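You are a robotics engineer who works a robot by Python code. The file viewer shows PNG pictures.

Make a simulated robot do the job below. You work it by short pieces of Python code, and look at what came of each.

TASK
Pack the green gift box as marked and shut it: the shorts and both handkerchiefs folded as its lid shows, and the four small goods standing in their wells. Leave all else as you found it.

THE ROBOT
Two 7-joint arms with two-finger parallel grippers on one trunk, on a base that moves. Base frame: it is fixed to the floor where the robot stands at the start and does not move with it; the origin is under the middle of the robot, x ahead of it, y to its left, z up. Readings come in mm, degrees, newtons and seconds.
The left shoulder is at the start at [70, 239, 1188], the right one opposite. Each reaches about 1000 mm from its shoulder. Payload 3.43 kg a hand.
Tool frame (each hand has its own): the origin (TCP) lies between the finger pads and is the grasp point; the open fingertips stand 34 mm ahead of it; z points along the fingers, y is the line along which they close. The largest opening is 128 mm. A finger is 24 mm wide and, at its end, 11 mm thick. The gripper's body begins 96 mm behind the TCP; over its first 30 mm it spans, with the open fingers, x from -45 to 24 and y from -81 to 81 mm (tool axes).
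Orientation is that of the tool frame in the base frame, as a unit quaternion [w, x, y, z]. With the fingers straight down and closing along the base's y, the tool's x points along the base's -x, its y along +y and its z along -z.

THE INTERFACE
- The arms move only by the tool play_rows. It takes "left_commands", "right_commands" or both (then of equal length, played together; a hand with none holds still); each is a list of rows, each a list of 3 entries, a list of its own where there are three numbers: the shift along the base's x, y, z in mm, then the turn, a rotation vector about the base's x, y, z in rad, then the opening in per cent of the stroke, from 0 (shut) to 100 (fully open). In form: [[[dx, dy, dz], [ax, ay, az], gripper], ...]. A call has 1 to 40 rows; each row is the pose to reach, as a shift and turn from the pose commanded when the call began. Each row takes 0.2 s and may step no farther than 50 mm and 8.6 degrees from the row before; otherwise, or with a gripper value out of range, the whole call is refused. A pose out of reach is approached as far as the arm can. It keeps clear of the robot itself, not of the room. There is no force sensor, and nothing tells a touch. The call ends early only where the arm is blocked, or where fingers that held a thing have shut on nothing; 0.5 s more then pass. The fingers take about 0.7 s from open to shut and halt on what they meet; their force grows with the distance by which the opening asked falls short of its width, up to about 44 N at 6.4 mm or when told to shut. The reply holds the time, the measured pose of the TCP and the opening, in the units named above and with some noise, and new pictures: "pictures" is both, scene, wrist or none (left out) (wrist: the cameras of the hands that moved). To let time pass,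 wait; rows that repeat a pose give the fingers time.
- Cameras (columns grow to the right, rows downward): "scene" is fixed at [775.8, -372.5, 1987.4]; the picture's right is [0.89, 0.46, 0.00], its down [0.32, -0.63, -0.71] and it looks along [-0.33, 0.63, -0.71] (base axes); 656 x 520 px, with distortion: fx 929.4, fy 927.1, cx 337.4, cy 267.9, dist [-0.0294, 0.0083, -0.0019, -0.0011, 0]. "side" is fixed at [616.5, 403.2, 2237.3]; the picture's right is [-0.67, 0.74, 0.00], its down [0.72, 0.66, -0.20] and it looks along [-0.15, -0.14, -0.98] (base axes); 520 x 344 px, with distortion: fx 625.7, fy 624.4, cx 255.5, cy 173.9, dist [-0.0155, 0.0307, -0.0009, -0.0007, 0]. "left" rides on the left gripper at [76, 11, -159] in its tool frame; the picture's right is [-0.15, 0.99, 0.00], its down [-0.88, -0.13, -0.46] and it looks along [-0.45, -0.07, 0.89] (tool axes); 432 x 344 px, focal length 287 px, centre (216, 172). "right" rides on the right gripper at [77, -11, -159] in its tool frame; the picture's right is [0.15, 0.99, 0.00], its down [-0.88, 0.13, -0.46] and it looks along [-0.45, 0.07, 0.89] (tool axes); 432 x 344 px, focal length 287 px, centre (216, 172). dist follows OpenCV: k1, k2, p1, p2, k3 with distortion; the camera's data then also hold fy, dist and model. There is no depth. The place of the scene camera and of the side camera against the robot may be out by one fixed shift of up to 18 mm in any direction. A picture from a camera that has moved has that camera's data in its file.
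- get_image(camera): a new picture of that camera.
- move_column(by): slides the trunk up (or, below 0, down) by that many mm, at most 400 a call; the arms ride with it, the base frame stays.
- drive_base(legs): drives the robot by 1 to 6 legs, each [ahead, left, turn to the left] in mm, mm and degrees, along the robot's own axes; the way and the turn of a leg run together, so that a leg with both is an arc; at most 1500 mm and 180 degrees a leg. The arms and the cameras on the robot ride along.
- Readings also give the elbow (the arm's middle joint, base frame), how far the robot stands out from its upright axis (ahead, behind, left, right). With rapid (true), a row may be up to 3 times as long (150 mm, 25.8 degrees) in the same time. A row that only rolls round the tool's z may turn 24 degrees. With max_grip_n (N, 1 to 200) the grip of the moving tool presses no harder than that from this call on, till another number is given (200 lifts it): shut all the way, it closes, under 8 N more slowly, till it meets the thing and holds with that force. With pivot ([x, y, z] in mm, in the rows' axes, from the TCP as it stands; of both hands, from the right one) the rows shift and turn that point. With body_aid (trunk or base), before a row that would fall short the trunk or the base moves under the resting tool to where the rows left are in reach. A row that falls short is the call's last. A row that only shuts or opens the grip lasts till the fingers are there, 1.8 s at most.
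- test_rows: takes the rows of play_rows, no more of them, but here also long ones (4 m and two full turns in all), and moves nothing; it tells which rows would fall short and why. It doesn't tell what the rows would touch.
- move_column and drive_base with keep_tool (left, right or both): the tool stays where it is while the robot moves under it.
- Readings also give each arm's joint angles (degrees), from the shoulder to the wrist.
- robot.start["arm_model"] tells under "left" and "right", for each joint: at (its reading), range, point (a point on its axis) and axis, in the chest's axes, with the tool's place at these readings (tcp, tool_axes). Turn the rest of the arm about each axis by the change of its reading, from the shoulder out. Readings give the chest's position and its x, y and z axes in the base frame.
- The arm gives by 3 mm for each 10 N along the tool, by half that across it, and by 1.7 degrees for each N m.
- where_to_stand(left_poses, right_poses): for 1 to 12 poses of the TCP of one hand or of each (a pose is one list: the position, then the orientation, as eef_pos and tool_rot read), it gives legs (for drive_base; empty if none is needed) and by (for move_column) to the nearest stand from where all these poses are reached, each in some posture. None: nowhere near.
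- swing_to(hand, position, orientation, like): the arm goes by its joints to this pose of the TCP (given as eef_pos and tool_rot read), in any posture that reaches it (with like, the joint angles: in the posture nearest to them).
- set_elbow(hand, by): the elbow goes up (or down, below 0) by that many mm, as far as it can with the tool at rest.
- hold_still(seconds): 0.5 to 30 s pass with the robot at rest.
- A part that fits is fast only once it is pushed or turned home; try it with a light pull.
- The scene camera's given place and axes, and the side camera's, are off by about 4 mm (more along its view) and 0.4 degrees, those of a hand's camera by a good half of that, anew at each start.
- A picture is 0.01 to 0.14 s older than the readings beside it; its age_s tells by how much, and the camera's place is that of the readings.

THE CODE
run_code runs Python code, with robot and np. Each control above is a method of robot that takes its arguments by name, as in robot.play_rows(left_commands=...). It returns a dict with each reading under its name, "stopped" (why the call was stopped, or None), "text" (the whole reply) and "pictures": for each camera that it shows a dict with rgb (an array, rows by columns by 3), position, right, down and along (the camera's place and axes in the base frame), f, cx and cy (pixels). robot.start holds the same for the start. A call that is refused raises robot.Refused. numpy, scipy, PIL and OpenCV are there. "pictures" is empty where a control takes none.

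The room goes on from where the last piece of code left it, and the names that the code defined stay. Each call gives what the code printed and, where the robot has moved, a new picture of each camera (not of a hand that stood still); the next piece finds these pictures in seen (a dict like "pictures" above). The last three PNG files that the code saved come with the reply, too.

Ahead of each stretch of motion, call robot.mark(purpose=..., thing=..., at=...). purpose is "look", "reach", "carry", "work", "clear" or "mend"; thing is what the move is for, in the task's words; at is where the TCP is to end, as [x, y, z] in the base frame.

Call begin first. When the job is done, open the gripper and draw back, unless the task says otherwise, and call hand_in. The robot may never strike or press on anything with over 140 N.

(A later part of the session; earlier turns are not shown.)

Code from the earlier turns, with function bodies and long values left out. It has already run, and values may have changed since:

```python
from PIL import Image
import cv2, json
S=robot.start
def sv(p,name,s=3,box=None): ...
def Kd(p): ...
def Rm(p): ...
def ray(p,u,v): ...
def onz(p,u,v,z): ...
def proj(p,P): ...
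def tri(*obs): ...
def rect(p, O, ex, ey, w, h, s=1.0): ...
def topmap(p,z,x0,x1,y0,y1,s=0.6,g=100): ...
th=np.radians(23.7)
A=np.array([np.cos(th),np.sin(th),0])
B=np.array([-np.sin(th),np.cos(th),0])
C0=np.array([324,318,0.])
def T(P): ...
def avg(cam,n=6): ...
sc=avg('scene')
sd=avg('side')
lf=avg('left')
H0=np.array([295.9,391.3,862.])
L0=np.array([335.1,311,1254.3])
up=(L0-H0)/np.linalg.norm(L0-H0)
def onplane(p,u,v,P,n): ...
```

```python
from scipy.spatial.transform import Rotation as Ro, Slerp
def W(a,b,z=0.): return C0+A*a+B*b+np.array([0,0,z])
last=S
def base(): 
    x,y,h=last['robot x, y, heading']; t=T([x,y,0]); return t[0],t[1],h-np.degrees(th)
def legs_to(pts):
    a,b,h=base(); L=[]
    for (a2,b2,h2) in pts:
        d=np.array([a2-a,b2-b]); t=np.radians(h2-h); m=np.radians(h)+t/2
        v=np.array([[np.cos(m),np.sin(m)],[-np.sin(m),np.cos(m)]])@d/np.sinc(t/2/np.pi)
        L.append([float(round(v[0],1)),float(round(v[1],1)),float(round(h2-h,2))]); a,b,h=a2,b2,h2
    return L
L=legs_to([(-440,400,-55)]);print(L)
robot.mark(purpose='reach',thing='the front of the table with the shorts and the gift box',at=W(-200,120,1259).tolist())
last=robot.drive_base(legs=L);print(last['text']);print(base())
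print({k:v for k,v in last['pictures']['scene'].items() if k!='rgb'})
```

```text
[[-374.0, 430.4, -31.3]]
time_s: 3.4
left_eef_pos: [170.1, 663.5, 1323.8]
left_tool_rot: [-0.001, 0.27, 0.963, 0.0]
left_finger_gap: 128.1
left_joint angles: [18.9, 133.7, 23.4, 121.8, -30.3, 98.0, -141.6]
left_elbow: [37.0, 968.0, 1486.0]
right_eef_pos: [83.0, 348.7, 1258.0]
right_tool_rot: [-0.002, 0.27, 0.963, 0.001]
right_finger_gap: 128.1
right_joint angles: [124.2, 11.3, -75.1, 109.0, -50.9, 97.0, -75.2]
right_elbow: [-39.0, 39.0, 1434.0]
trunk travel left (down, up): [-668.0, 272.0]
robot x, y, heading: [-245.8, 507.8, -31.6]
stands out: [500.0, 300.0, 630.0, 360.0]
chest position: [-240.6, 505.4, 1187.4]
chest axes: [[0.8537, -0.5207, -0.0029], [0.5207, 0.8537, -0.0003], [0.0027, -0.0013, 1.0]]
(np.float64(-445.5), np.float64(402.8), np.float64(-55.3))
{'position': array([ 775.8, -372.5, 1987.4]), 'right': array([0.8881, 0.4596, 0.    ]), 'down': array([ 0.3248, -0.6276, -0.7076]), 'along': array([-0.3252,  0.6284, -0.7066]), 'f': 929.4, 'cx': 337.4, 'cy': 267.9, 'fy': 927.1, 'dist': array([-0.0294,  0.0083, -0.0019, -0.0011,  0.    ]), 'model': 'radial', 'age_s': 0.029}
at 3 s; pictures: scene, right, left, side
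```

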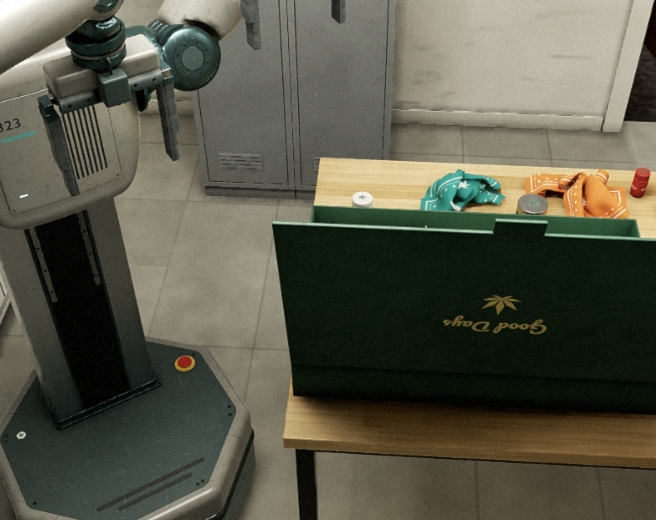

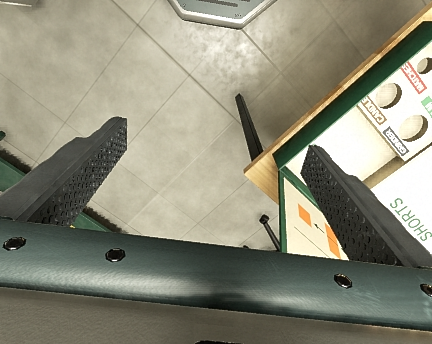

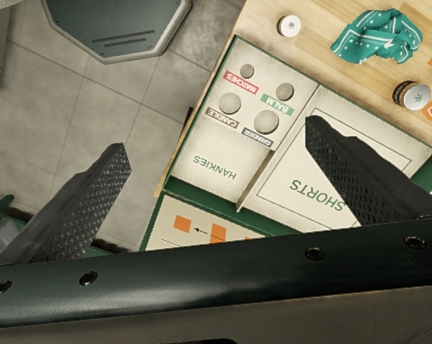

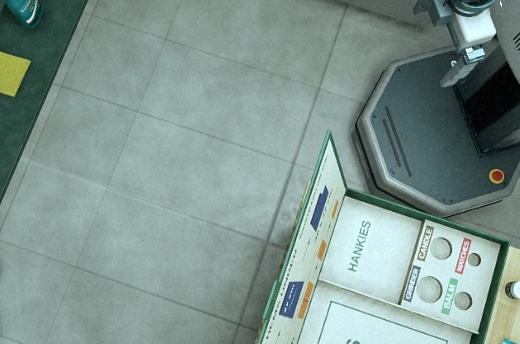

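```python
sc1=seen['scene'];l1=seen['left'];r1=seen['right']
sv(sc1,'a.png',4,(0,200,260,520))
print(T(onz(sc1,9,305,0)),T(onz(sc1,0,325,0)),T(onz(sc1,205,196,0)))
def tmap(p,z,a0,a1,b0,b1,s=1.0,g=100,grid=True):
    # as seen by a person at the table's front: +a to the left, +b downward
    im=rect(p,W(a1,b0,z),-A,B,a1-a0,b1-b0,s).copy()
    if grid:
      for x in range(int(np.ceil(a0/g))*g,int(a1),g):
        c=min(int((a1-x)*s),im.shape[1]-1); im[:,c]=(im[:,c]*0.65+np.array([255,0,255])*0.35); cv2.putText(im,str(x),(c+2,12),0,0.4,(255,255,0))
      for y in range(int(np.ceil(b0/g))*g,int(b1),g):
        r=min(int((y-b0)*s),im.shape[0]-1); im[r,:]=(im[r,:]*0.65+np.array([255,0,255])*0.35); cv2.putText(im,str(y),(2,r-2),0,0.4,(255,255,0))
    return im
sv(tmap(l1,797,-100,700,-50,800,1.3),'b.png',1)
sv(np.hstack([tmap(r1,0,-1500,300,-1000,1000,.35,200),tmap(l1,0,-1500,300,-1000,1000,.35,200)]),'c.png',1)
```

```text
[-936.8  956.8    0. ] [-938.2  878.5    0. ] [-445.8 1478.2    0. ]
at 3 s; pictures: a.png, b.png, c.png
```

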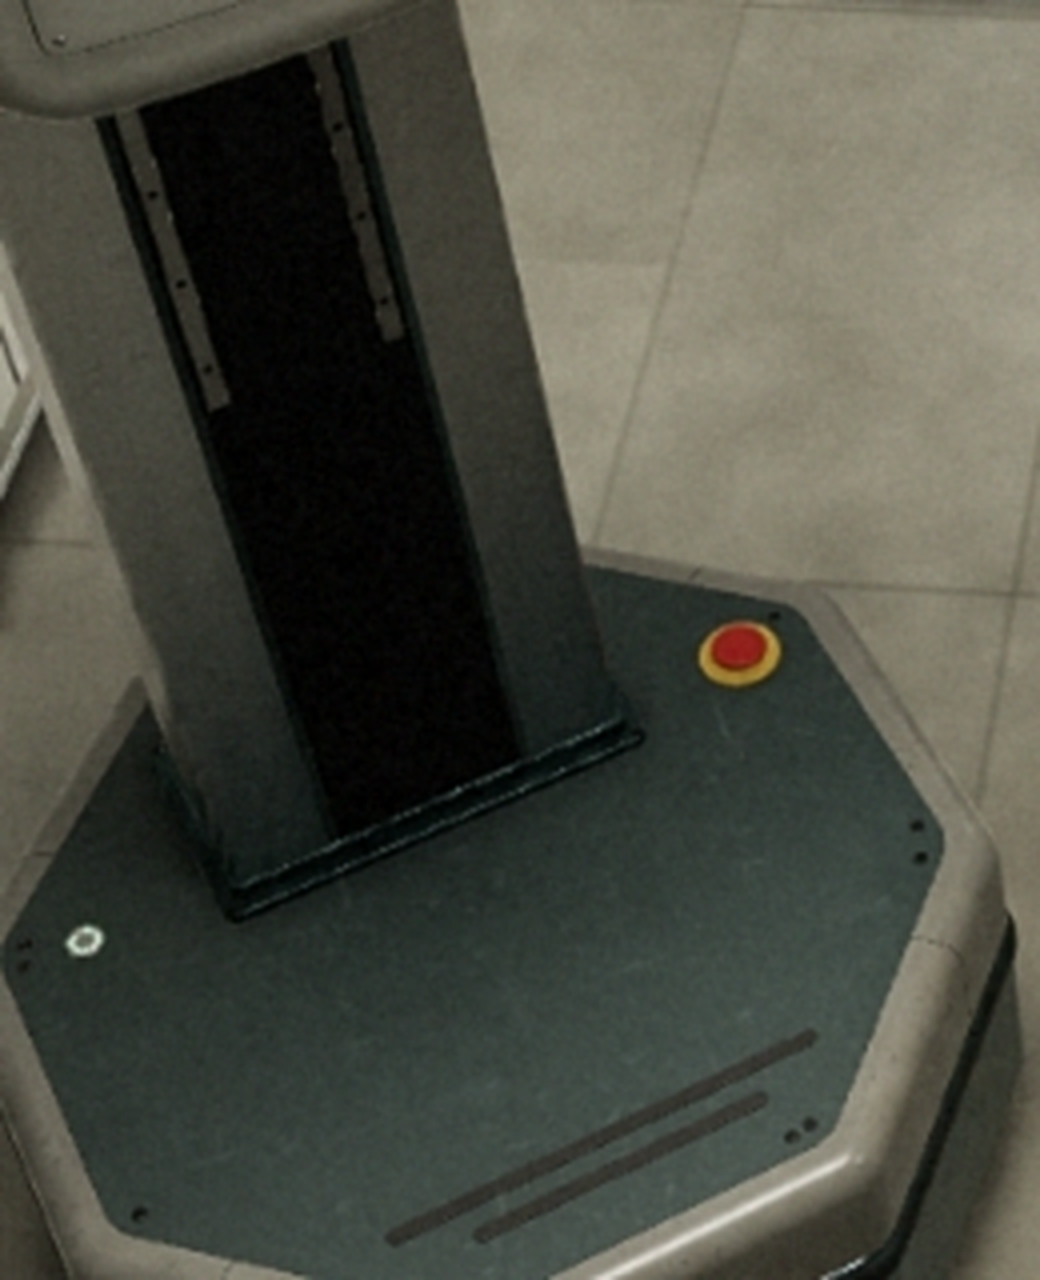

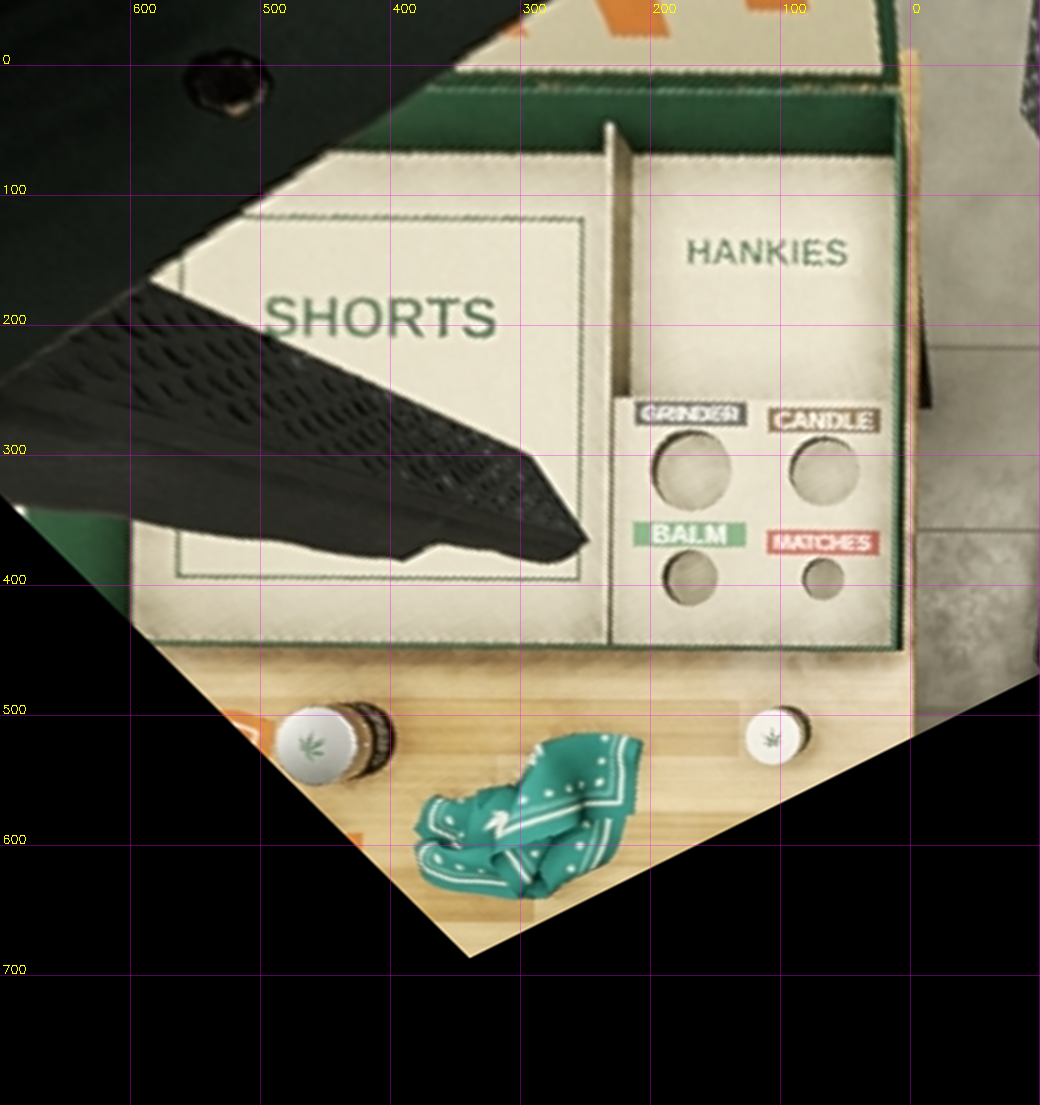

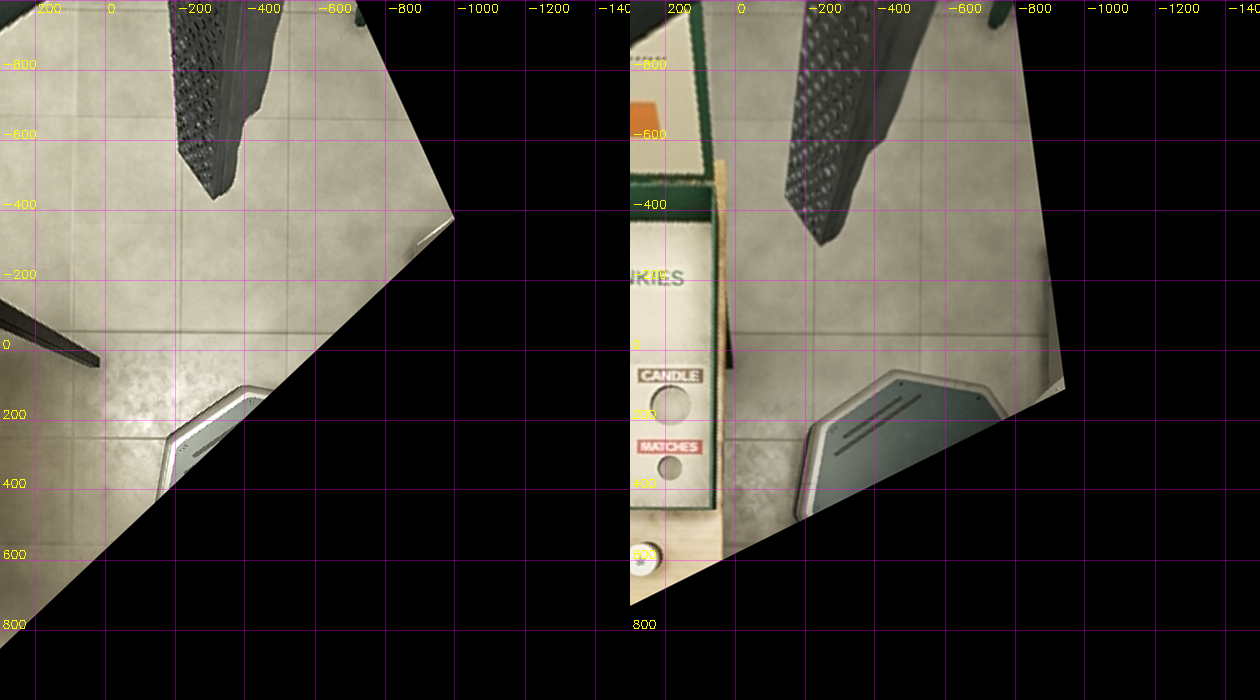

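```python
L=legs_to([(-420,850,-80),(-200,1080,-90),(150,1080,-90)]);print(L)
robot.mark(purpose='reach',thing='the front of the table with the shorts and the gift box',at=W(187,720,1259).tolist())
last=robot.drive_base(legs=L);print(last['text']);print(base())
```

```text
[[-407.1, 195.1, -24.7], [-210.2, 239.5, -10.0], [0.0, 350.0, 0.0]]
time_s: 10.3
left_eef_pos: [458.7, 1262.8, 1323.0]
left_tool_rot: [-0.002, 0.546, 0.838, -0.001]
left_finger_gap: 128.1
left_joint angles: [19.1, 133.6, 23.3, 121.8, -30.3, 98.1, -141.6]
left_elbow: [521.0, 1587.0, 1485.0]
right_eef_pos: [207.2, 1053.8, 1258.2]
right_tool_rot: [-0.002, 0.546, 0.838, -0.001]
right_finger_gap: 128.1
right_joint angles: [124.2, 11.2, -75.1, 109.0, -50.9, 97.0, -75.2]
right_elbow: [-71.0, 868.0, 1434.0]
trunk travel left (down, up): [-668.0, 272.0]
robot x, y, heading: [26.9, 1364.4, -66.2]
stands out: [500.0, 300.0, 630.0, 360.0]
chest position: [30.5, 1366.6, 1187.3]
chest axes: [[0.4035, -0.915, -0.0023], [0.915, 0.4035, -0.0025], [0.0032, -0.0011, 1.0]]
(np.float64(148.6), np.float64(1077.6), np.float64(-89.9))
at 10 s; pictures: scene, right, left, side
```

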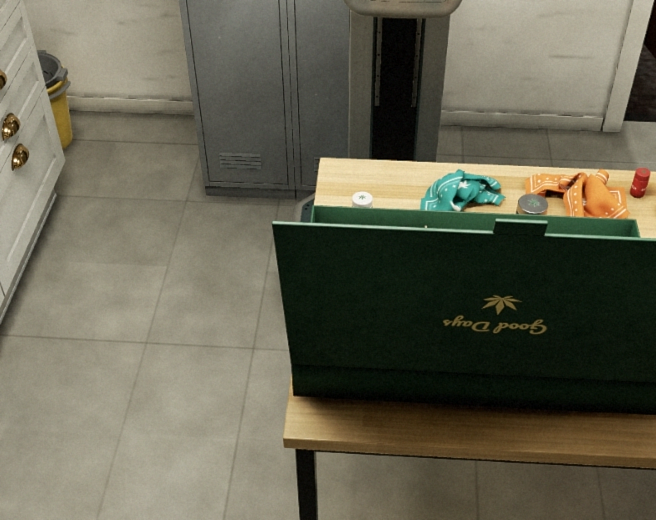

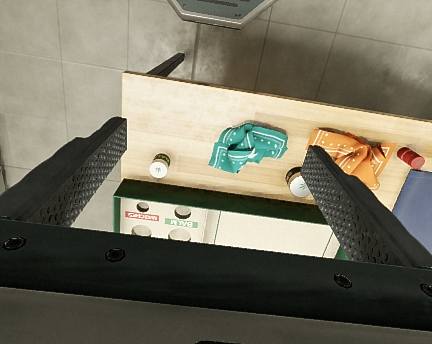

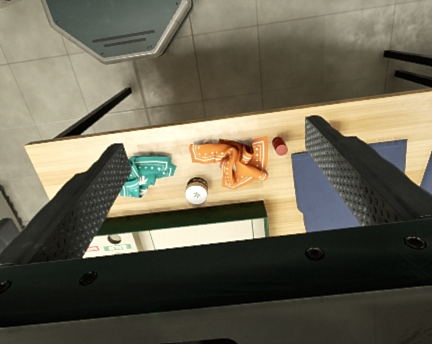

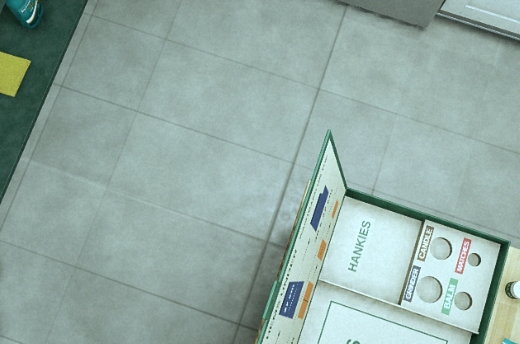

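```python
l2=avg('left');r2=avg('right');sc2=avg('scene')
sv(tmap(l2,797,-100,1400,200,900,1.0),'a.png',1)
sv(tmap(r2,797,-100,900,200,800,1.4),'b.png',1)
sv(l2['rgb'][::-1,::-1].copy(),'c.png',3)
print(T(onz(l2,385,55,0)),T(onz(l2,396,74,0)))
```

```text
[1295.1  643.2    0. ] [1359.2  545.7    0. ]
at 10 s; pictures: a.png, b.png, c.png
```

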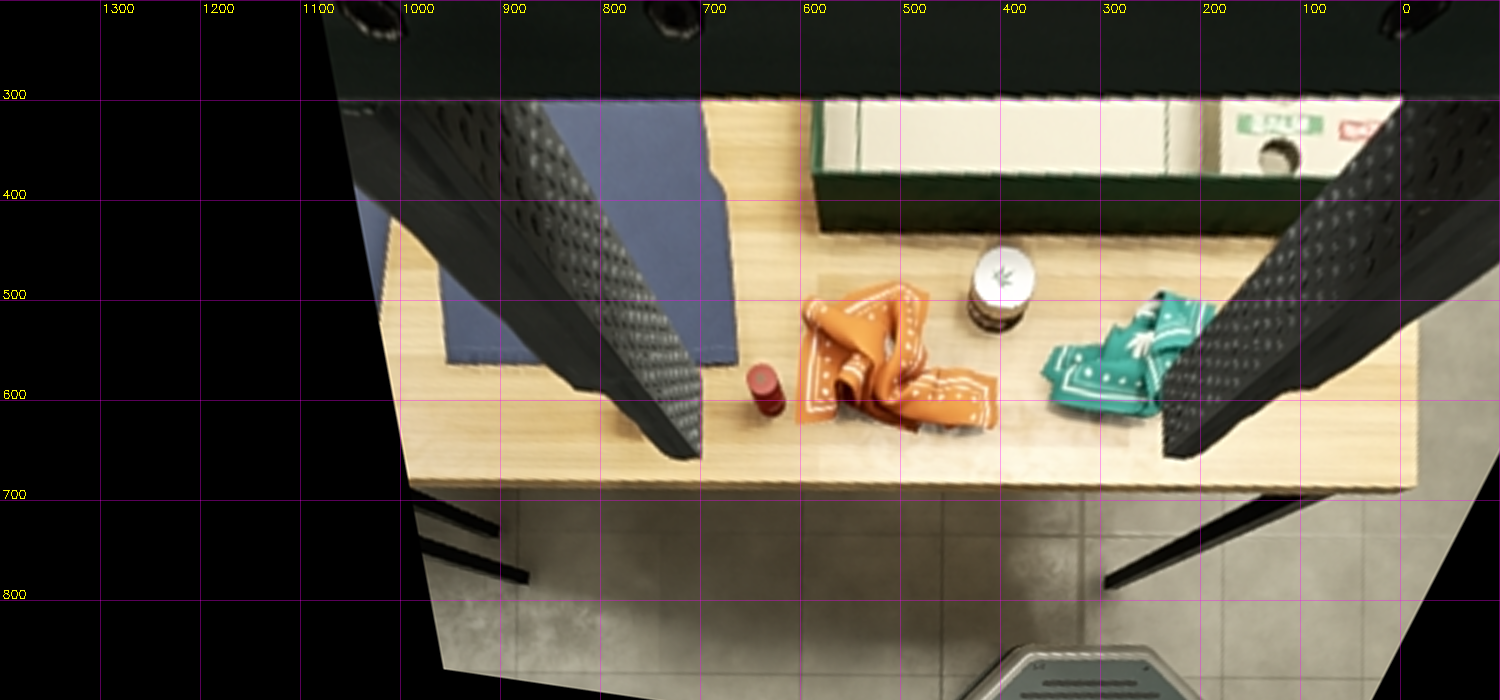

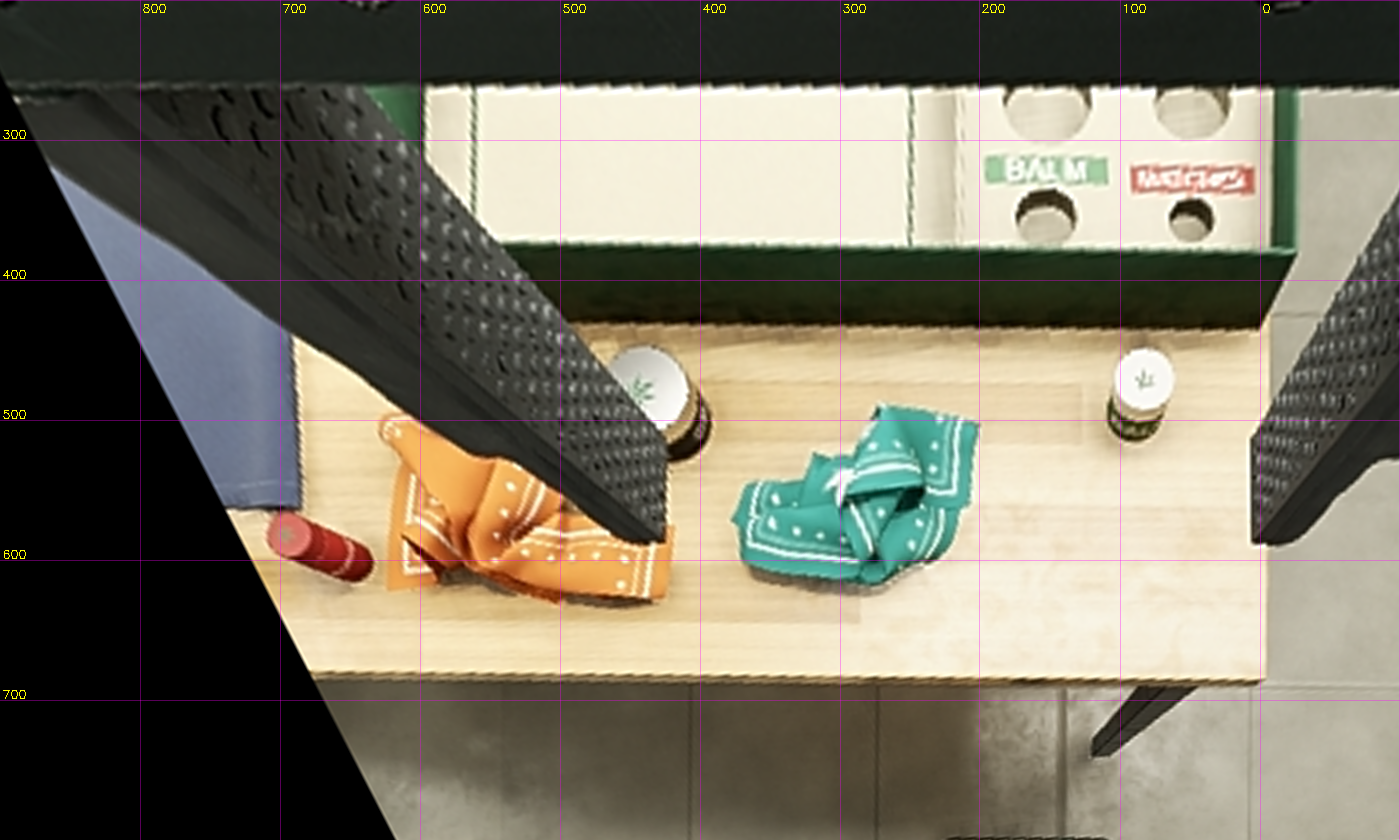

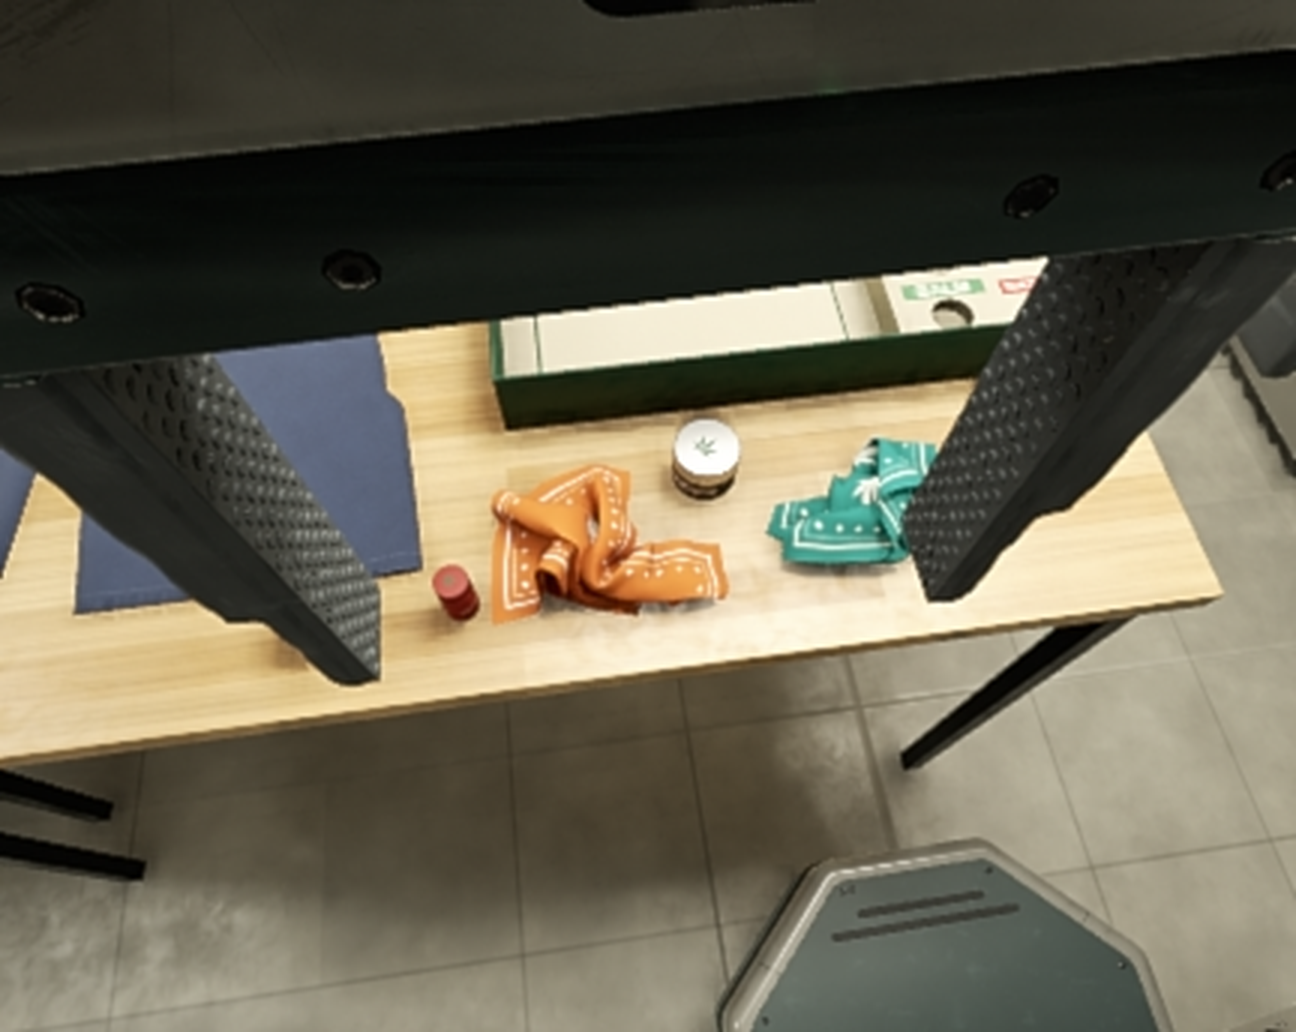

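```python
def qR(q): return Ro.from_quat([q[1],q[2],q[3],q[0]])
def Rq(R): q=R.as_quat(); return [float(q[3]),float(q[0]),float(q[1]),float(q[2])]
RT=Ro.from_rotvec([0,0,th])   # table frame -> base
def ori(yaw=0,pitch=0,roll=0):
    # table frame; zero: fingers down, camera toward robot (+b), closing along a. pitch>0: fingers tip toward tool -x (forward). roll: about tool x
    R0=Ro.from_matrix(np.array([[0,1,0],[1,0,0],[0,0,-1.]]).T)
    return RT*Ro.from_rotvec([0,0,np.radians(yaw)])*R0*Ro.from_rotvec([0,-np.radians(pitch),0])*Ro.from_rotvec([np.radians(roll),0,0])
print(Rq(ori()),last['right_tool_rot'], RT.inv().apply(ori(0,30).apply([0,0,1])))
L=legs_to([(400,1040,-90),(540,960,-90)]);print(L)
robot.mark(purpose='reach',thing='the four small goods',at=W(577,600,1259).tolist())
last=robot.drive_base(legs=L);print(base(),last['stopped'])
```

```text
[0.0, 0.5468328004719725, 0.837241833837739, 0.0] [-0.002, 0.546, 0.838, -0.001] [-4.08180861e-17 -5.00000000e-01 -8.66025404e-01]
[[37.8, 251.4, -0.1], [80.0, 140.0, 0.0]]
(np.float64(545.4), np.float64(965.5), np.float64(-90.10000000000001)) None
at 14 s; pictures: scene, right, left, side
```

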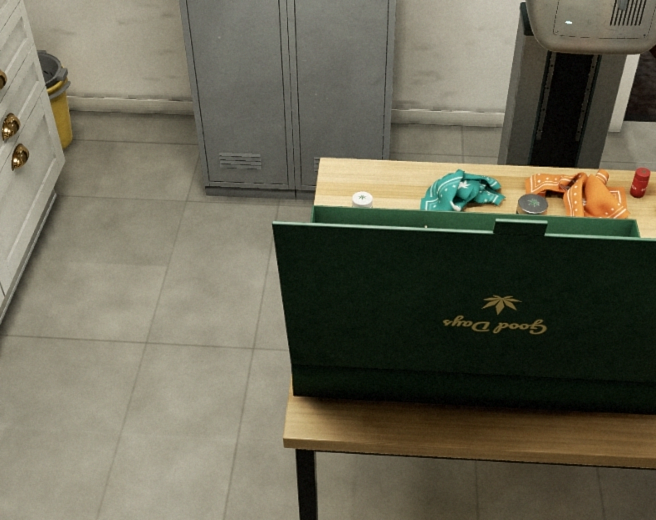

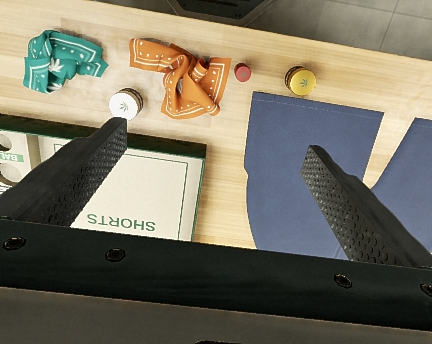

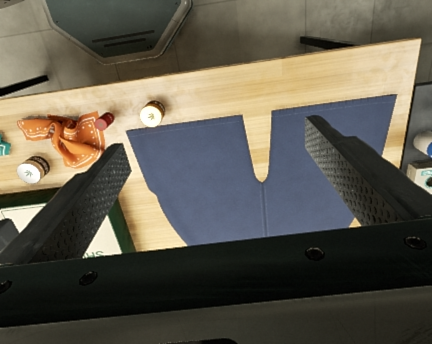

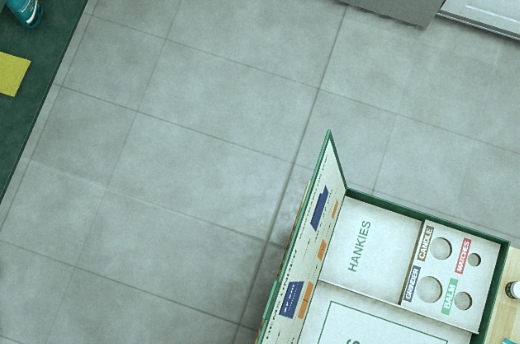

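```python
l3=avg('left');r3=avg('right')
sv(tmap(l3,797,400,1500,100,800,1.3),'a.png',1)
sv(tmap(r3,797,100,1100,100,800,1.4),'b.png',1)
def crop(p,u,v,r=30,s=8):
    u0,v0=int(round(u))-r,int(round(v))-r
    im=np.array(Image.fromarray(p['rgb']).crop((u0,v0,u0+2*r,v0+2*r)).resize((2*r*s,2*r*s),Image.BICUBIC))
    for k in range(-(-u0//10)*10,u0+2*r,10):
        c=int((k-u0+.5)*s); cv2.line(im,(c,0),(c,8),(255,0,255)); cv2.putText(im,str(k),(c-12,20),0,0.4,(255,0,255))
    for k in range(-(-v0//10)*10,v0+2*r,10):
        c=int((k-v0+.5)*s); cv2.line(im,(0,c),(8,c),(255,0,255)); cv2.putText(im,str(k),(10,c+4),0,0.4,(255,0,255))
    return im
def grid(ims,n):
    ims=list(ims)
    while len(ims)%n: ims.append(np.zeros_like(ims[0]))
    return np.vstack([np.hstack(ims[i:i+n]) for i in range(0,len(ims),n)])
sv(grid([crop(r3,126,103,25,7),crop(l3,33,170,25,7),crop(l2,197,190,25,7),crop(sc2,532,205,25,7),
 crop(r3,300,80,25,7),crop(l3,152,113,25,7),crop(r3,243,72,25,7),crop(l2,280,146,25,7),
 crop(r2,411,157,25,7),crop(r2,160,167,25,7),crop(l1,289,26,25,7),crop(l1,411,95,25,7)],4),'c.png',1)
```

```text
at 14 s; pictures: a.png, b.png, c.png
```

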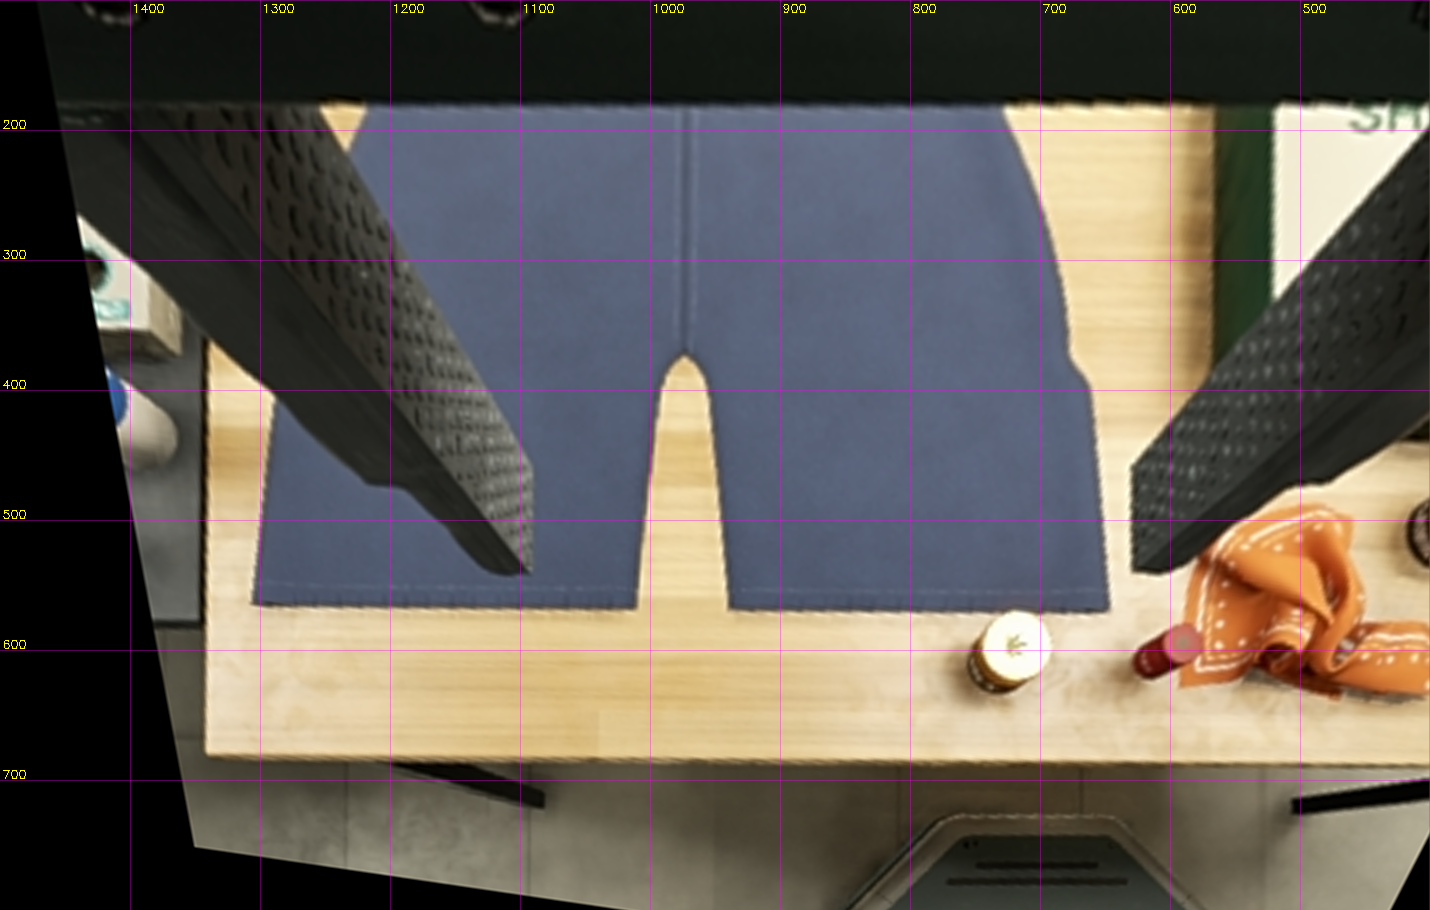

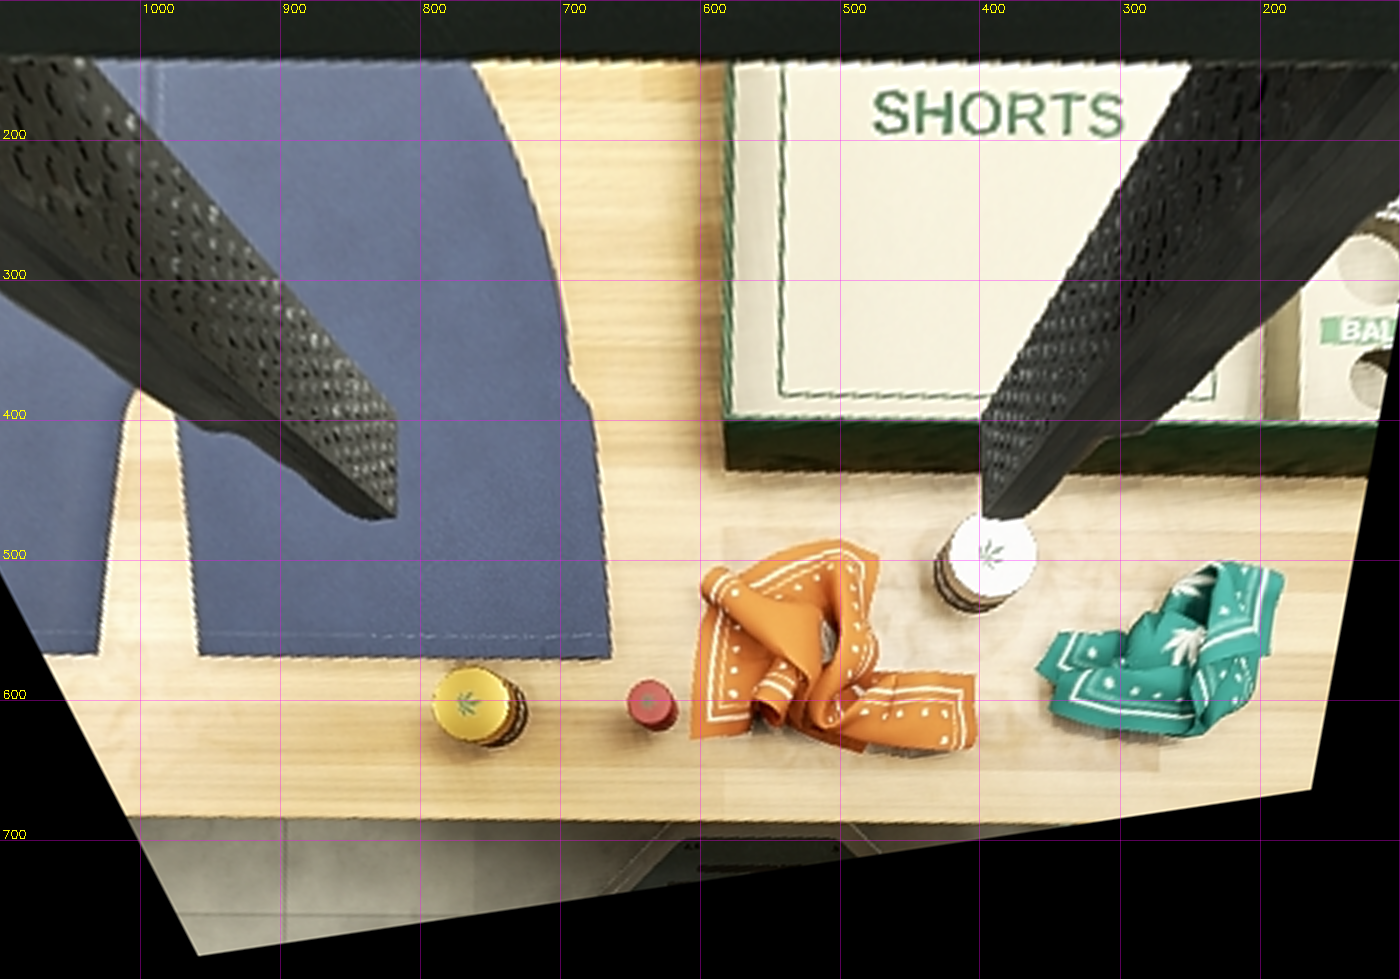

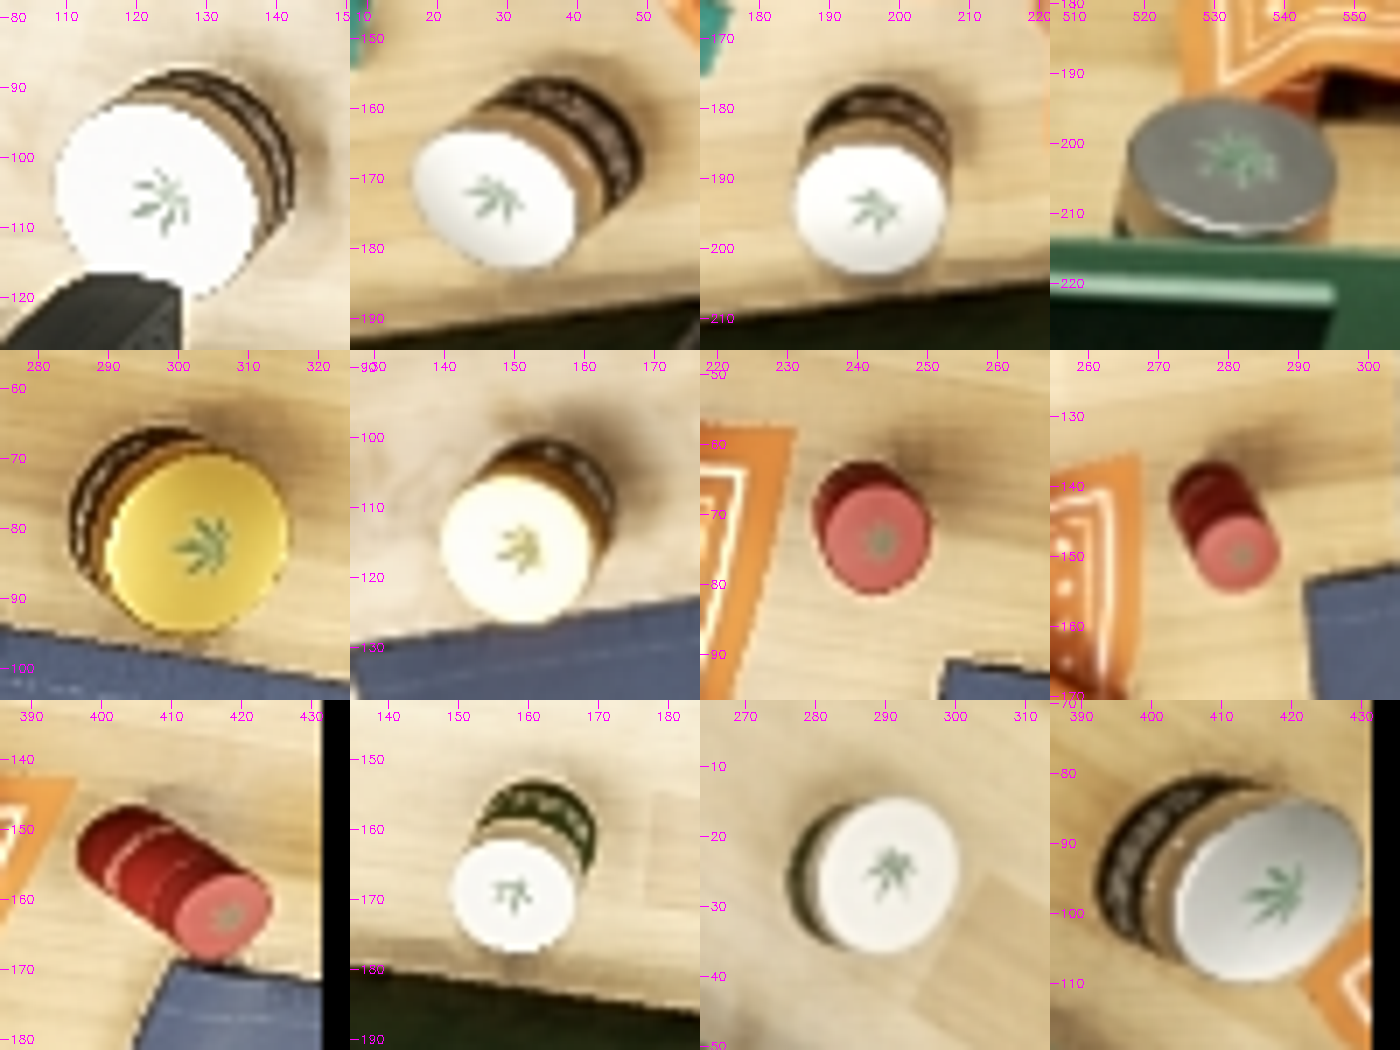

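```python
def trT(*o):
    X,e=tri(*o); return T(X).tolist(),e
print('shorts corner',trT((r3,252.8,90.7),(l3,126.5,130.8),(l2,290.9,153.3),(r2,410,168.5)))
print('orange corner',trT((r3,231.3,57.7),(l2,267.3,135.4),(r2,396.5,142.7)))
print('grinder',trT((r3,122.8,106.3),(l3,28,173),(l2,195.7,194.3),(l1,416.5,96.6)),trT((r3,122.8,106.3),(l3,28,173),(l2,195.7,194.3),(l1,416.5,96.6),(sc2,532.5,203.3)))
print('candle',trT((r3,302.7,82),(l3,150.3,116)))
print('matches',trT((r3,242.7,73.6),(l2,281.3,149.3),(r2,417.3,162.5)))
print('balm',trT((r2,158,169.3),(l1,290.3,25.4)),trT((r2,158,169.3),(l1,290.3,25.4),(sc2,362.3,197.5)))
for p in (l1,r1,l2,r2,l3,r3): print(T(p['position']))
sv(grid([crop(r3,253,91,15,10),crop(l3,127,131,15,10),crop(r3,384,113,15,10),crop(l3,242,115,15,10),
  crop(r3,415,117,15,10),crop(l3,272,110,15,10),crop(l2,406,140,15,10),crop(l3,420,40,15,10),
  crop(r2,122,73,15,10),crop(l2,25,145,15,10),crop(sc2,320,158,15,10),crop(r1,244,168,15,10)],4),'a.png',1)
```

```text
shorts corner ([659.1, 576.0, 824.7], [1.0, 1.0, 3.0, 2.2])
orange corner ([604.2, 630.5, 822.0], [1.7, 3.0, 1.7])
grinder ([408.1, 517.2, 863.6], [2.3, 2.1, 0.9, 0.6]) ([409.1, 514.9, 859.0], [0.8, 5.5, 2.5, 2.8, 8.1])
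candle ([739.1, 614.3, 873.5], [1.7, 1.7])
matches ([626.2, 611.8, 876.2], [1.2, 3.7, 2.8])
balm ([92.4, 509.2, 867.1], [1.7, 1.7]) ([94.5, 507.0, 857.7], [3.7, 4.5, 4.3])
[ -36.6  446.  1483.5]
[-261.5  181.2 1417.8]
[ 514.6  886.2 1482.7]
[ 177.3  797.  1418. ]
[ 904.9  769.  1483.4]
[ 567.8  679.7 1418.3]
at 14 s; pictures: a.png
```

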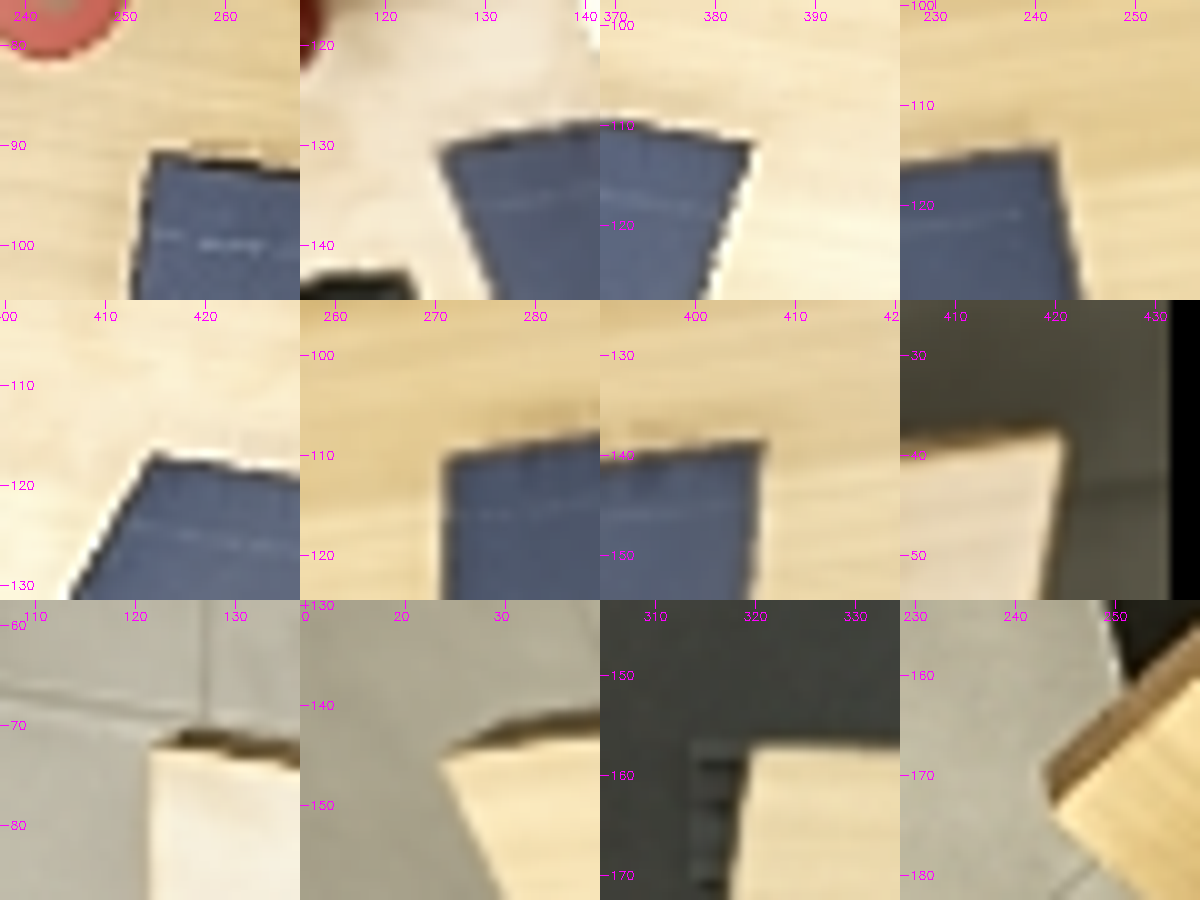

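```python
cmd={}
def sync(hs=('left','right')):
    for h in hs:
        g=cmd[h][2] if h in cmd else 128.
        cmd[h]=[T3(last[h+'_eef_pos']),qR(last[h+'_tool_rot']),g]
def T3(P): P=np.array(P,float); return np.array([(P-C0)@A,(P-C0)@B,P[2]])
sync()
def unori(R):
    M=(RT.inv()*R*(RT.inv()*ori()).inv()).as_euler('ZXY',degrees=True); return np.round([M[0],-M[1],M[2]],1)
def st(hs=('left','right')):
    for h in hs:
        p=T3(last[h+'_eef_pos']);R=qR(last[h+'_tool_rot'])
        print(h,'pos',p.round(1),'ori',unori(R),'gap',last[h+'_finger_gap'],'err',(p-cmd[h][0]).round(1),round(np.degrees((R*cmd[h][1].inv()).magnitude()),1),'q',last[h+'_joint angles'],'elb',T(last[h+'_elbow']).round())
    print('t',last['time_s'],'stopped',last['stopped'],'chest z',last['chest position'][2])
def build(segs,start=None):
    # segs: list of dict(l=(pos,R,g), r=(pos,R,g), v=mm per row, w=deg per row, n=min rows); None entries keep the value
    cur={h:list((start or cmd)[h]) for h in ('left','right')}; poses={h:[] for h in cur}; used=set()
    for s in segs:
        tg={};n=s.get('n',1)
        for h in cur:
            t=s.get(h[0])
            if t is None: tg[h]=cur[h]; continue
            used.add(h); t=list(t)+[None]*(3-len(t))
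            tg[h]=[cur[h][i] if t[i] is None else t[i] for i in range(3)]; tg[h][0]=np.array(tg[h][0],float)
            n=max(n,int(np.ceil(np.linalg.norm(tg[h][0]-cur[h][0])/s.get('v',46)-1e-6)),int(np.ceil(np.degrees((tg[h][1]*cur[h][1].inv()).magnitude())/s.get('w',8.2)-1e-6)))
        for h in cur:
            dr=(tg[h][1]*cur[h][1].inv()).as_rotvec()
            for k in range(1,n+1):
                f=k/n
                g=tg[h][2] if s.get('gnow') else cur[h][2]+(tg[h][2]-cur[h][2])*f
                poses[h].append([cur[h][0]+(tg[h][0]-cur[h][0])*f,Ro.from_rotvec(dr*f)*cur[h][1],g])
        cur=tg
    return {h:poses[h] for h in used}
def torows(ps,c):
    return [[RT.apply(p-c[0]).round(2).tolist(),(R*c[1].inv()).as_rotvec().round(5).tolist(),float(np.clip(round(g/1.28,2),0,100))] for p,R,g in ps]
def test(segs):
    P=build(segs); n=len(next(iter(P.values())))
    idx=np.unique(np.linspace(0,n-1,min(n,40)).round().astype(int))
    r=robot.test_rows(**{h+'_commands':torows([P[h][i] for i in idx],cmd[h]) for h in P}); print(n,'rows:',r['text'][:900]); return r
def go(segs,show=True,**kw):
    global last
    P=build(segs); n=len(next(iter(P.values())))
    k=int(np.ceil(n/40)); m=int(np.ceil(n/k))
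    for i in range(0,n,m):
        last=robot.play_rows(**{h+'_commands':torows(P[h][i:i+m],cmd[h]) for h in P},**kw)
        for h in P: cmd[h]=list(P[h][i:i+m][-1])
        if last['stopped']:
            print('STOPPED',last['text']); st(tuple(P)); sync(tuple(P)); raise RuntimeError('stopped')
    if show: st(tuple(P))
def mk(purpose,thing,p): robot.mark(purpose=purpose,thing=thing,at=W(*p).round().tolist())
sg=[dict(r=([420,390,1120],ori(0,62),128))]
test(sg)
mk('look','the folding instructions in the lid',[420,390,1120])
go(sg)
r4=avg('right')
sv(r4['rgb'][::-1,::-1].copy(),'a.png',3)
sv(rect(r4,L0+A*620+up*40,-A,-up,640,460,1.8),'b.png',1)
```

```text
8 rows: every row is in reach
right pos [ 418.1  390.8 1120.3] ori [-0.2 61.8 -0.4] gap 128.1 err [-1.9  0.8  0.3] 0.3 q [111.5, 33.4, -104.4, 143.3, -139.3, 96.5, -68.4] elb [  95.  540. 1318.]
t 16.9 stopped None chest z 1187.3
at 17 s; pictures: scene, right, side, a.png, b.png
```

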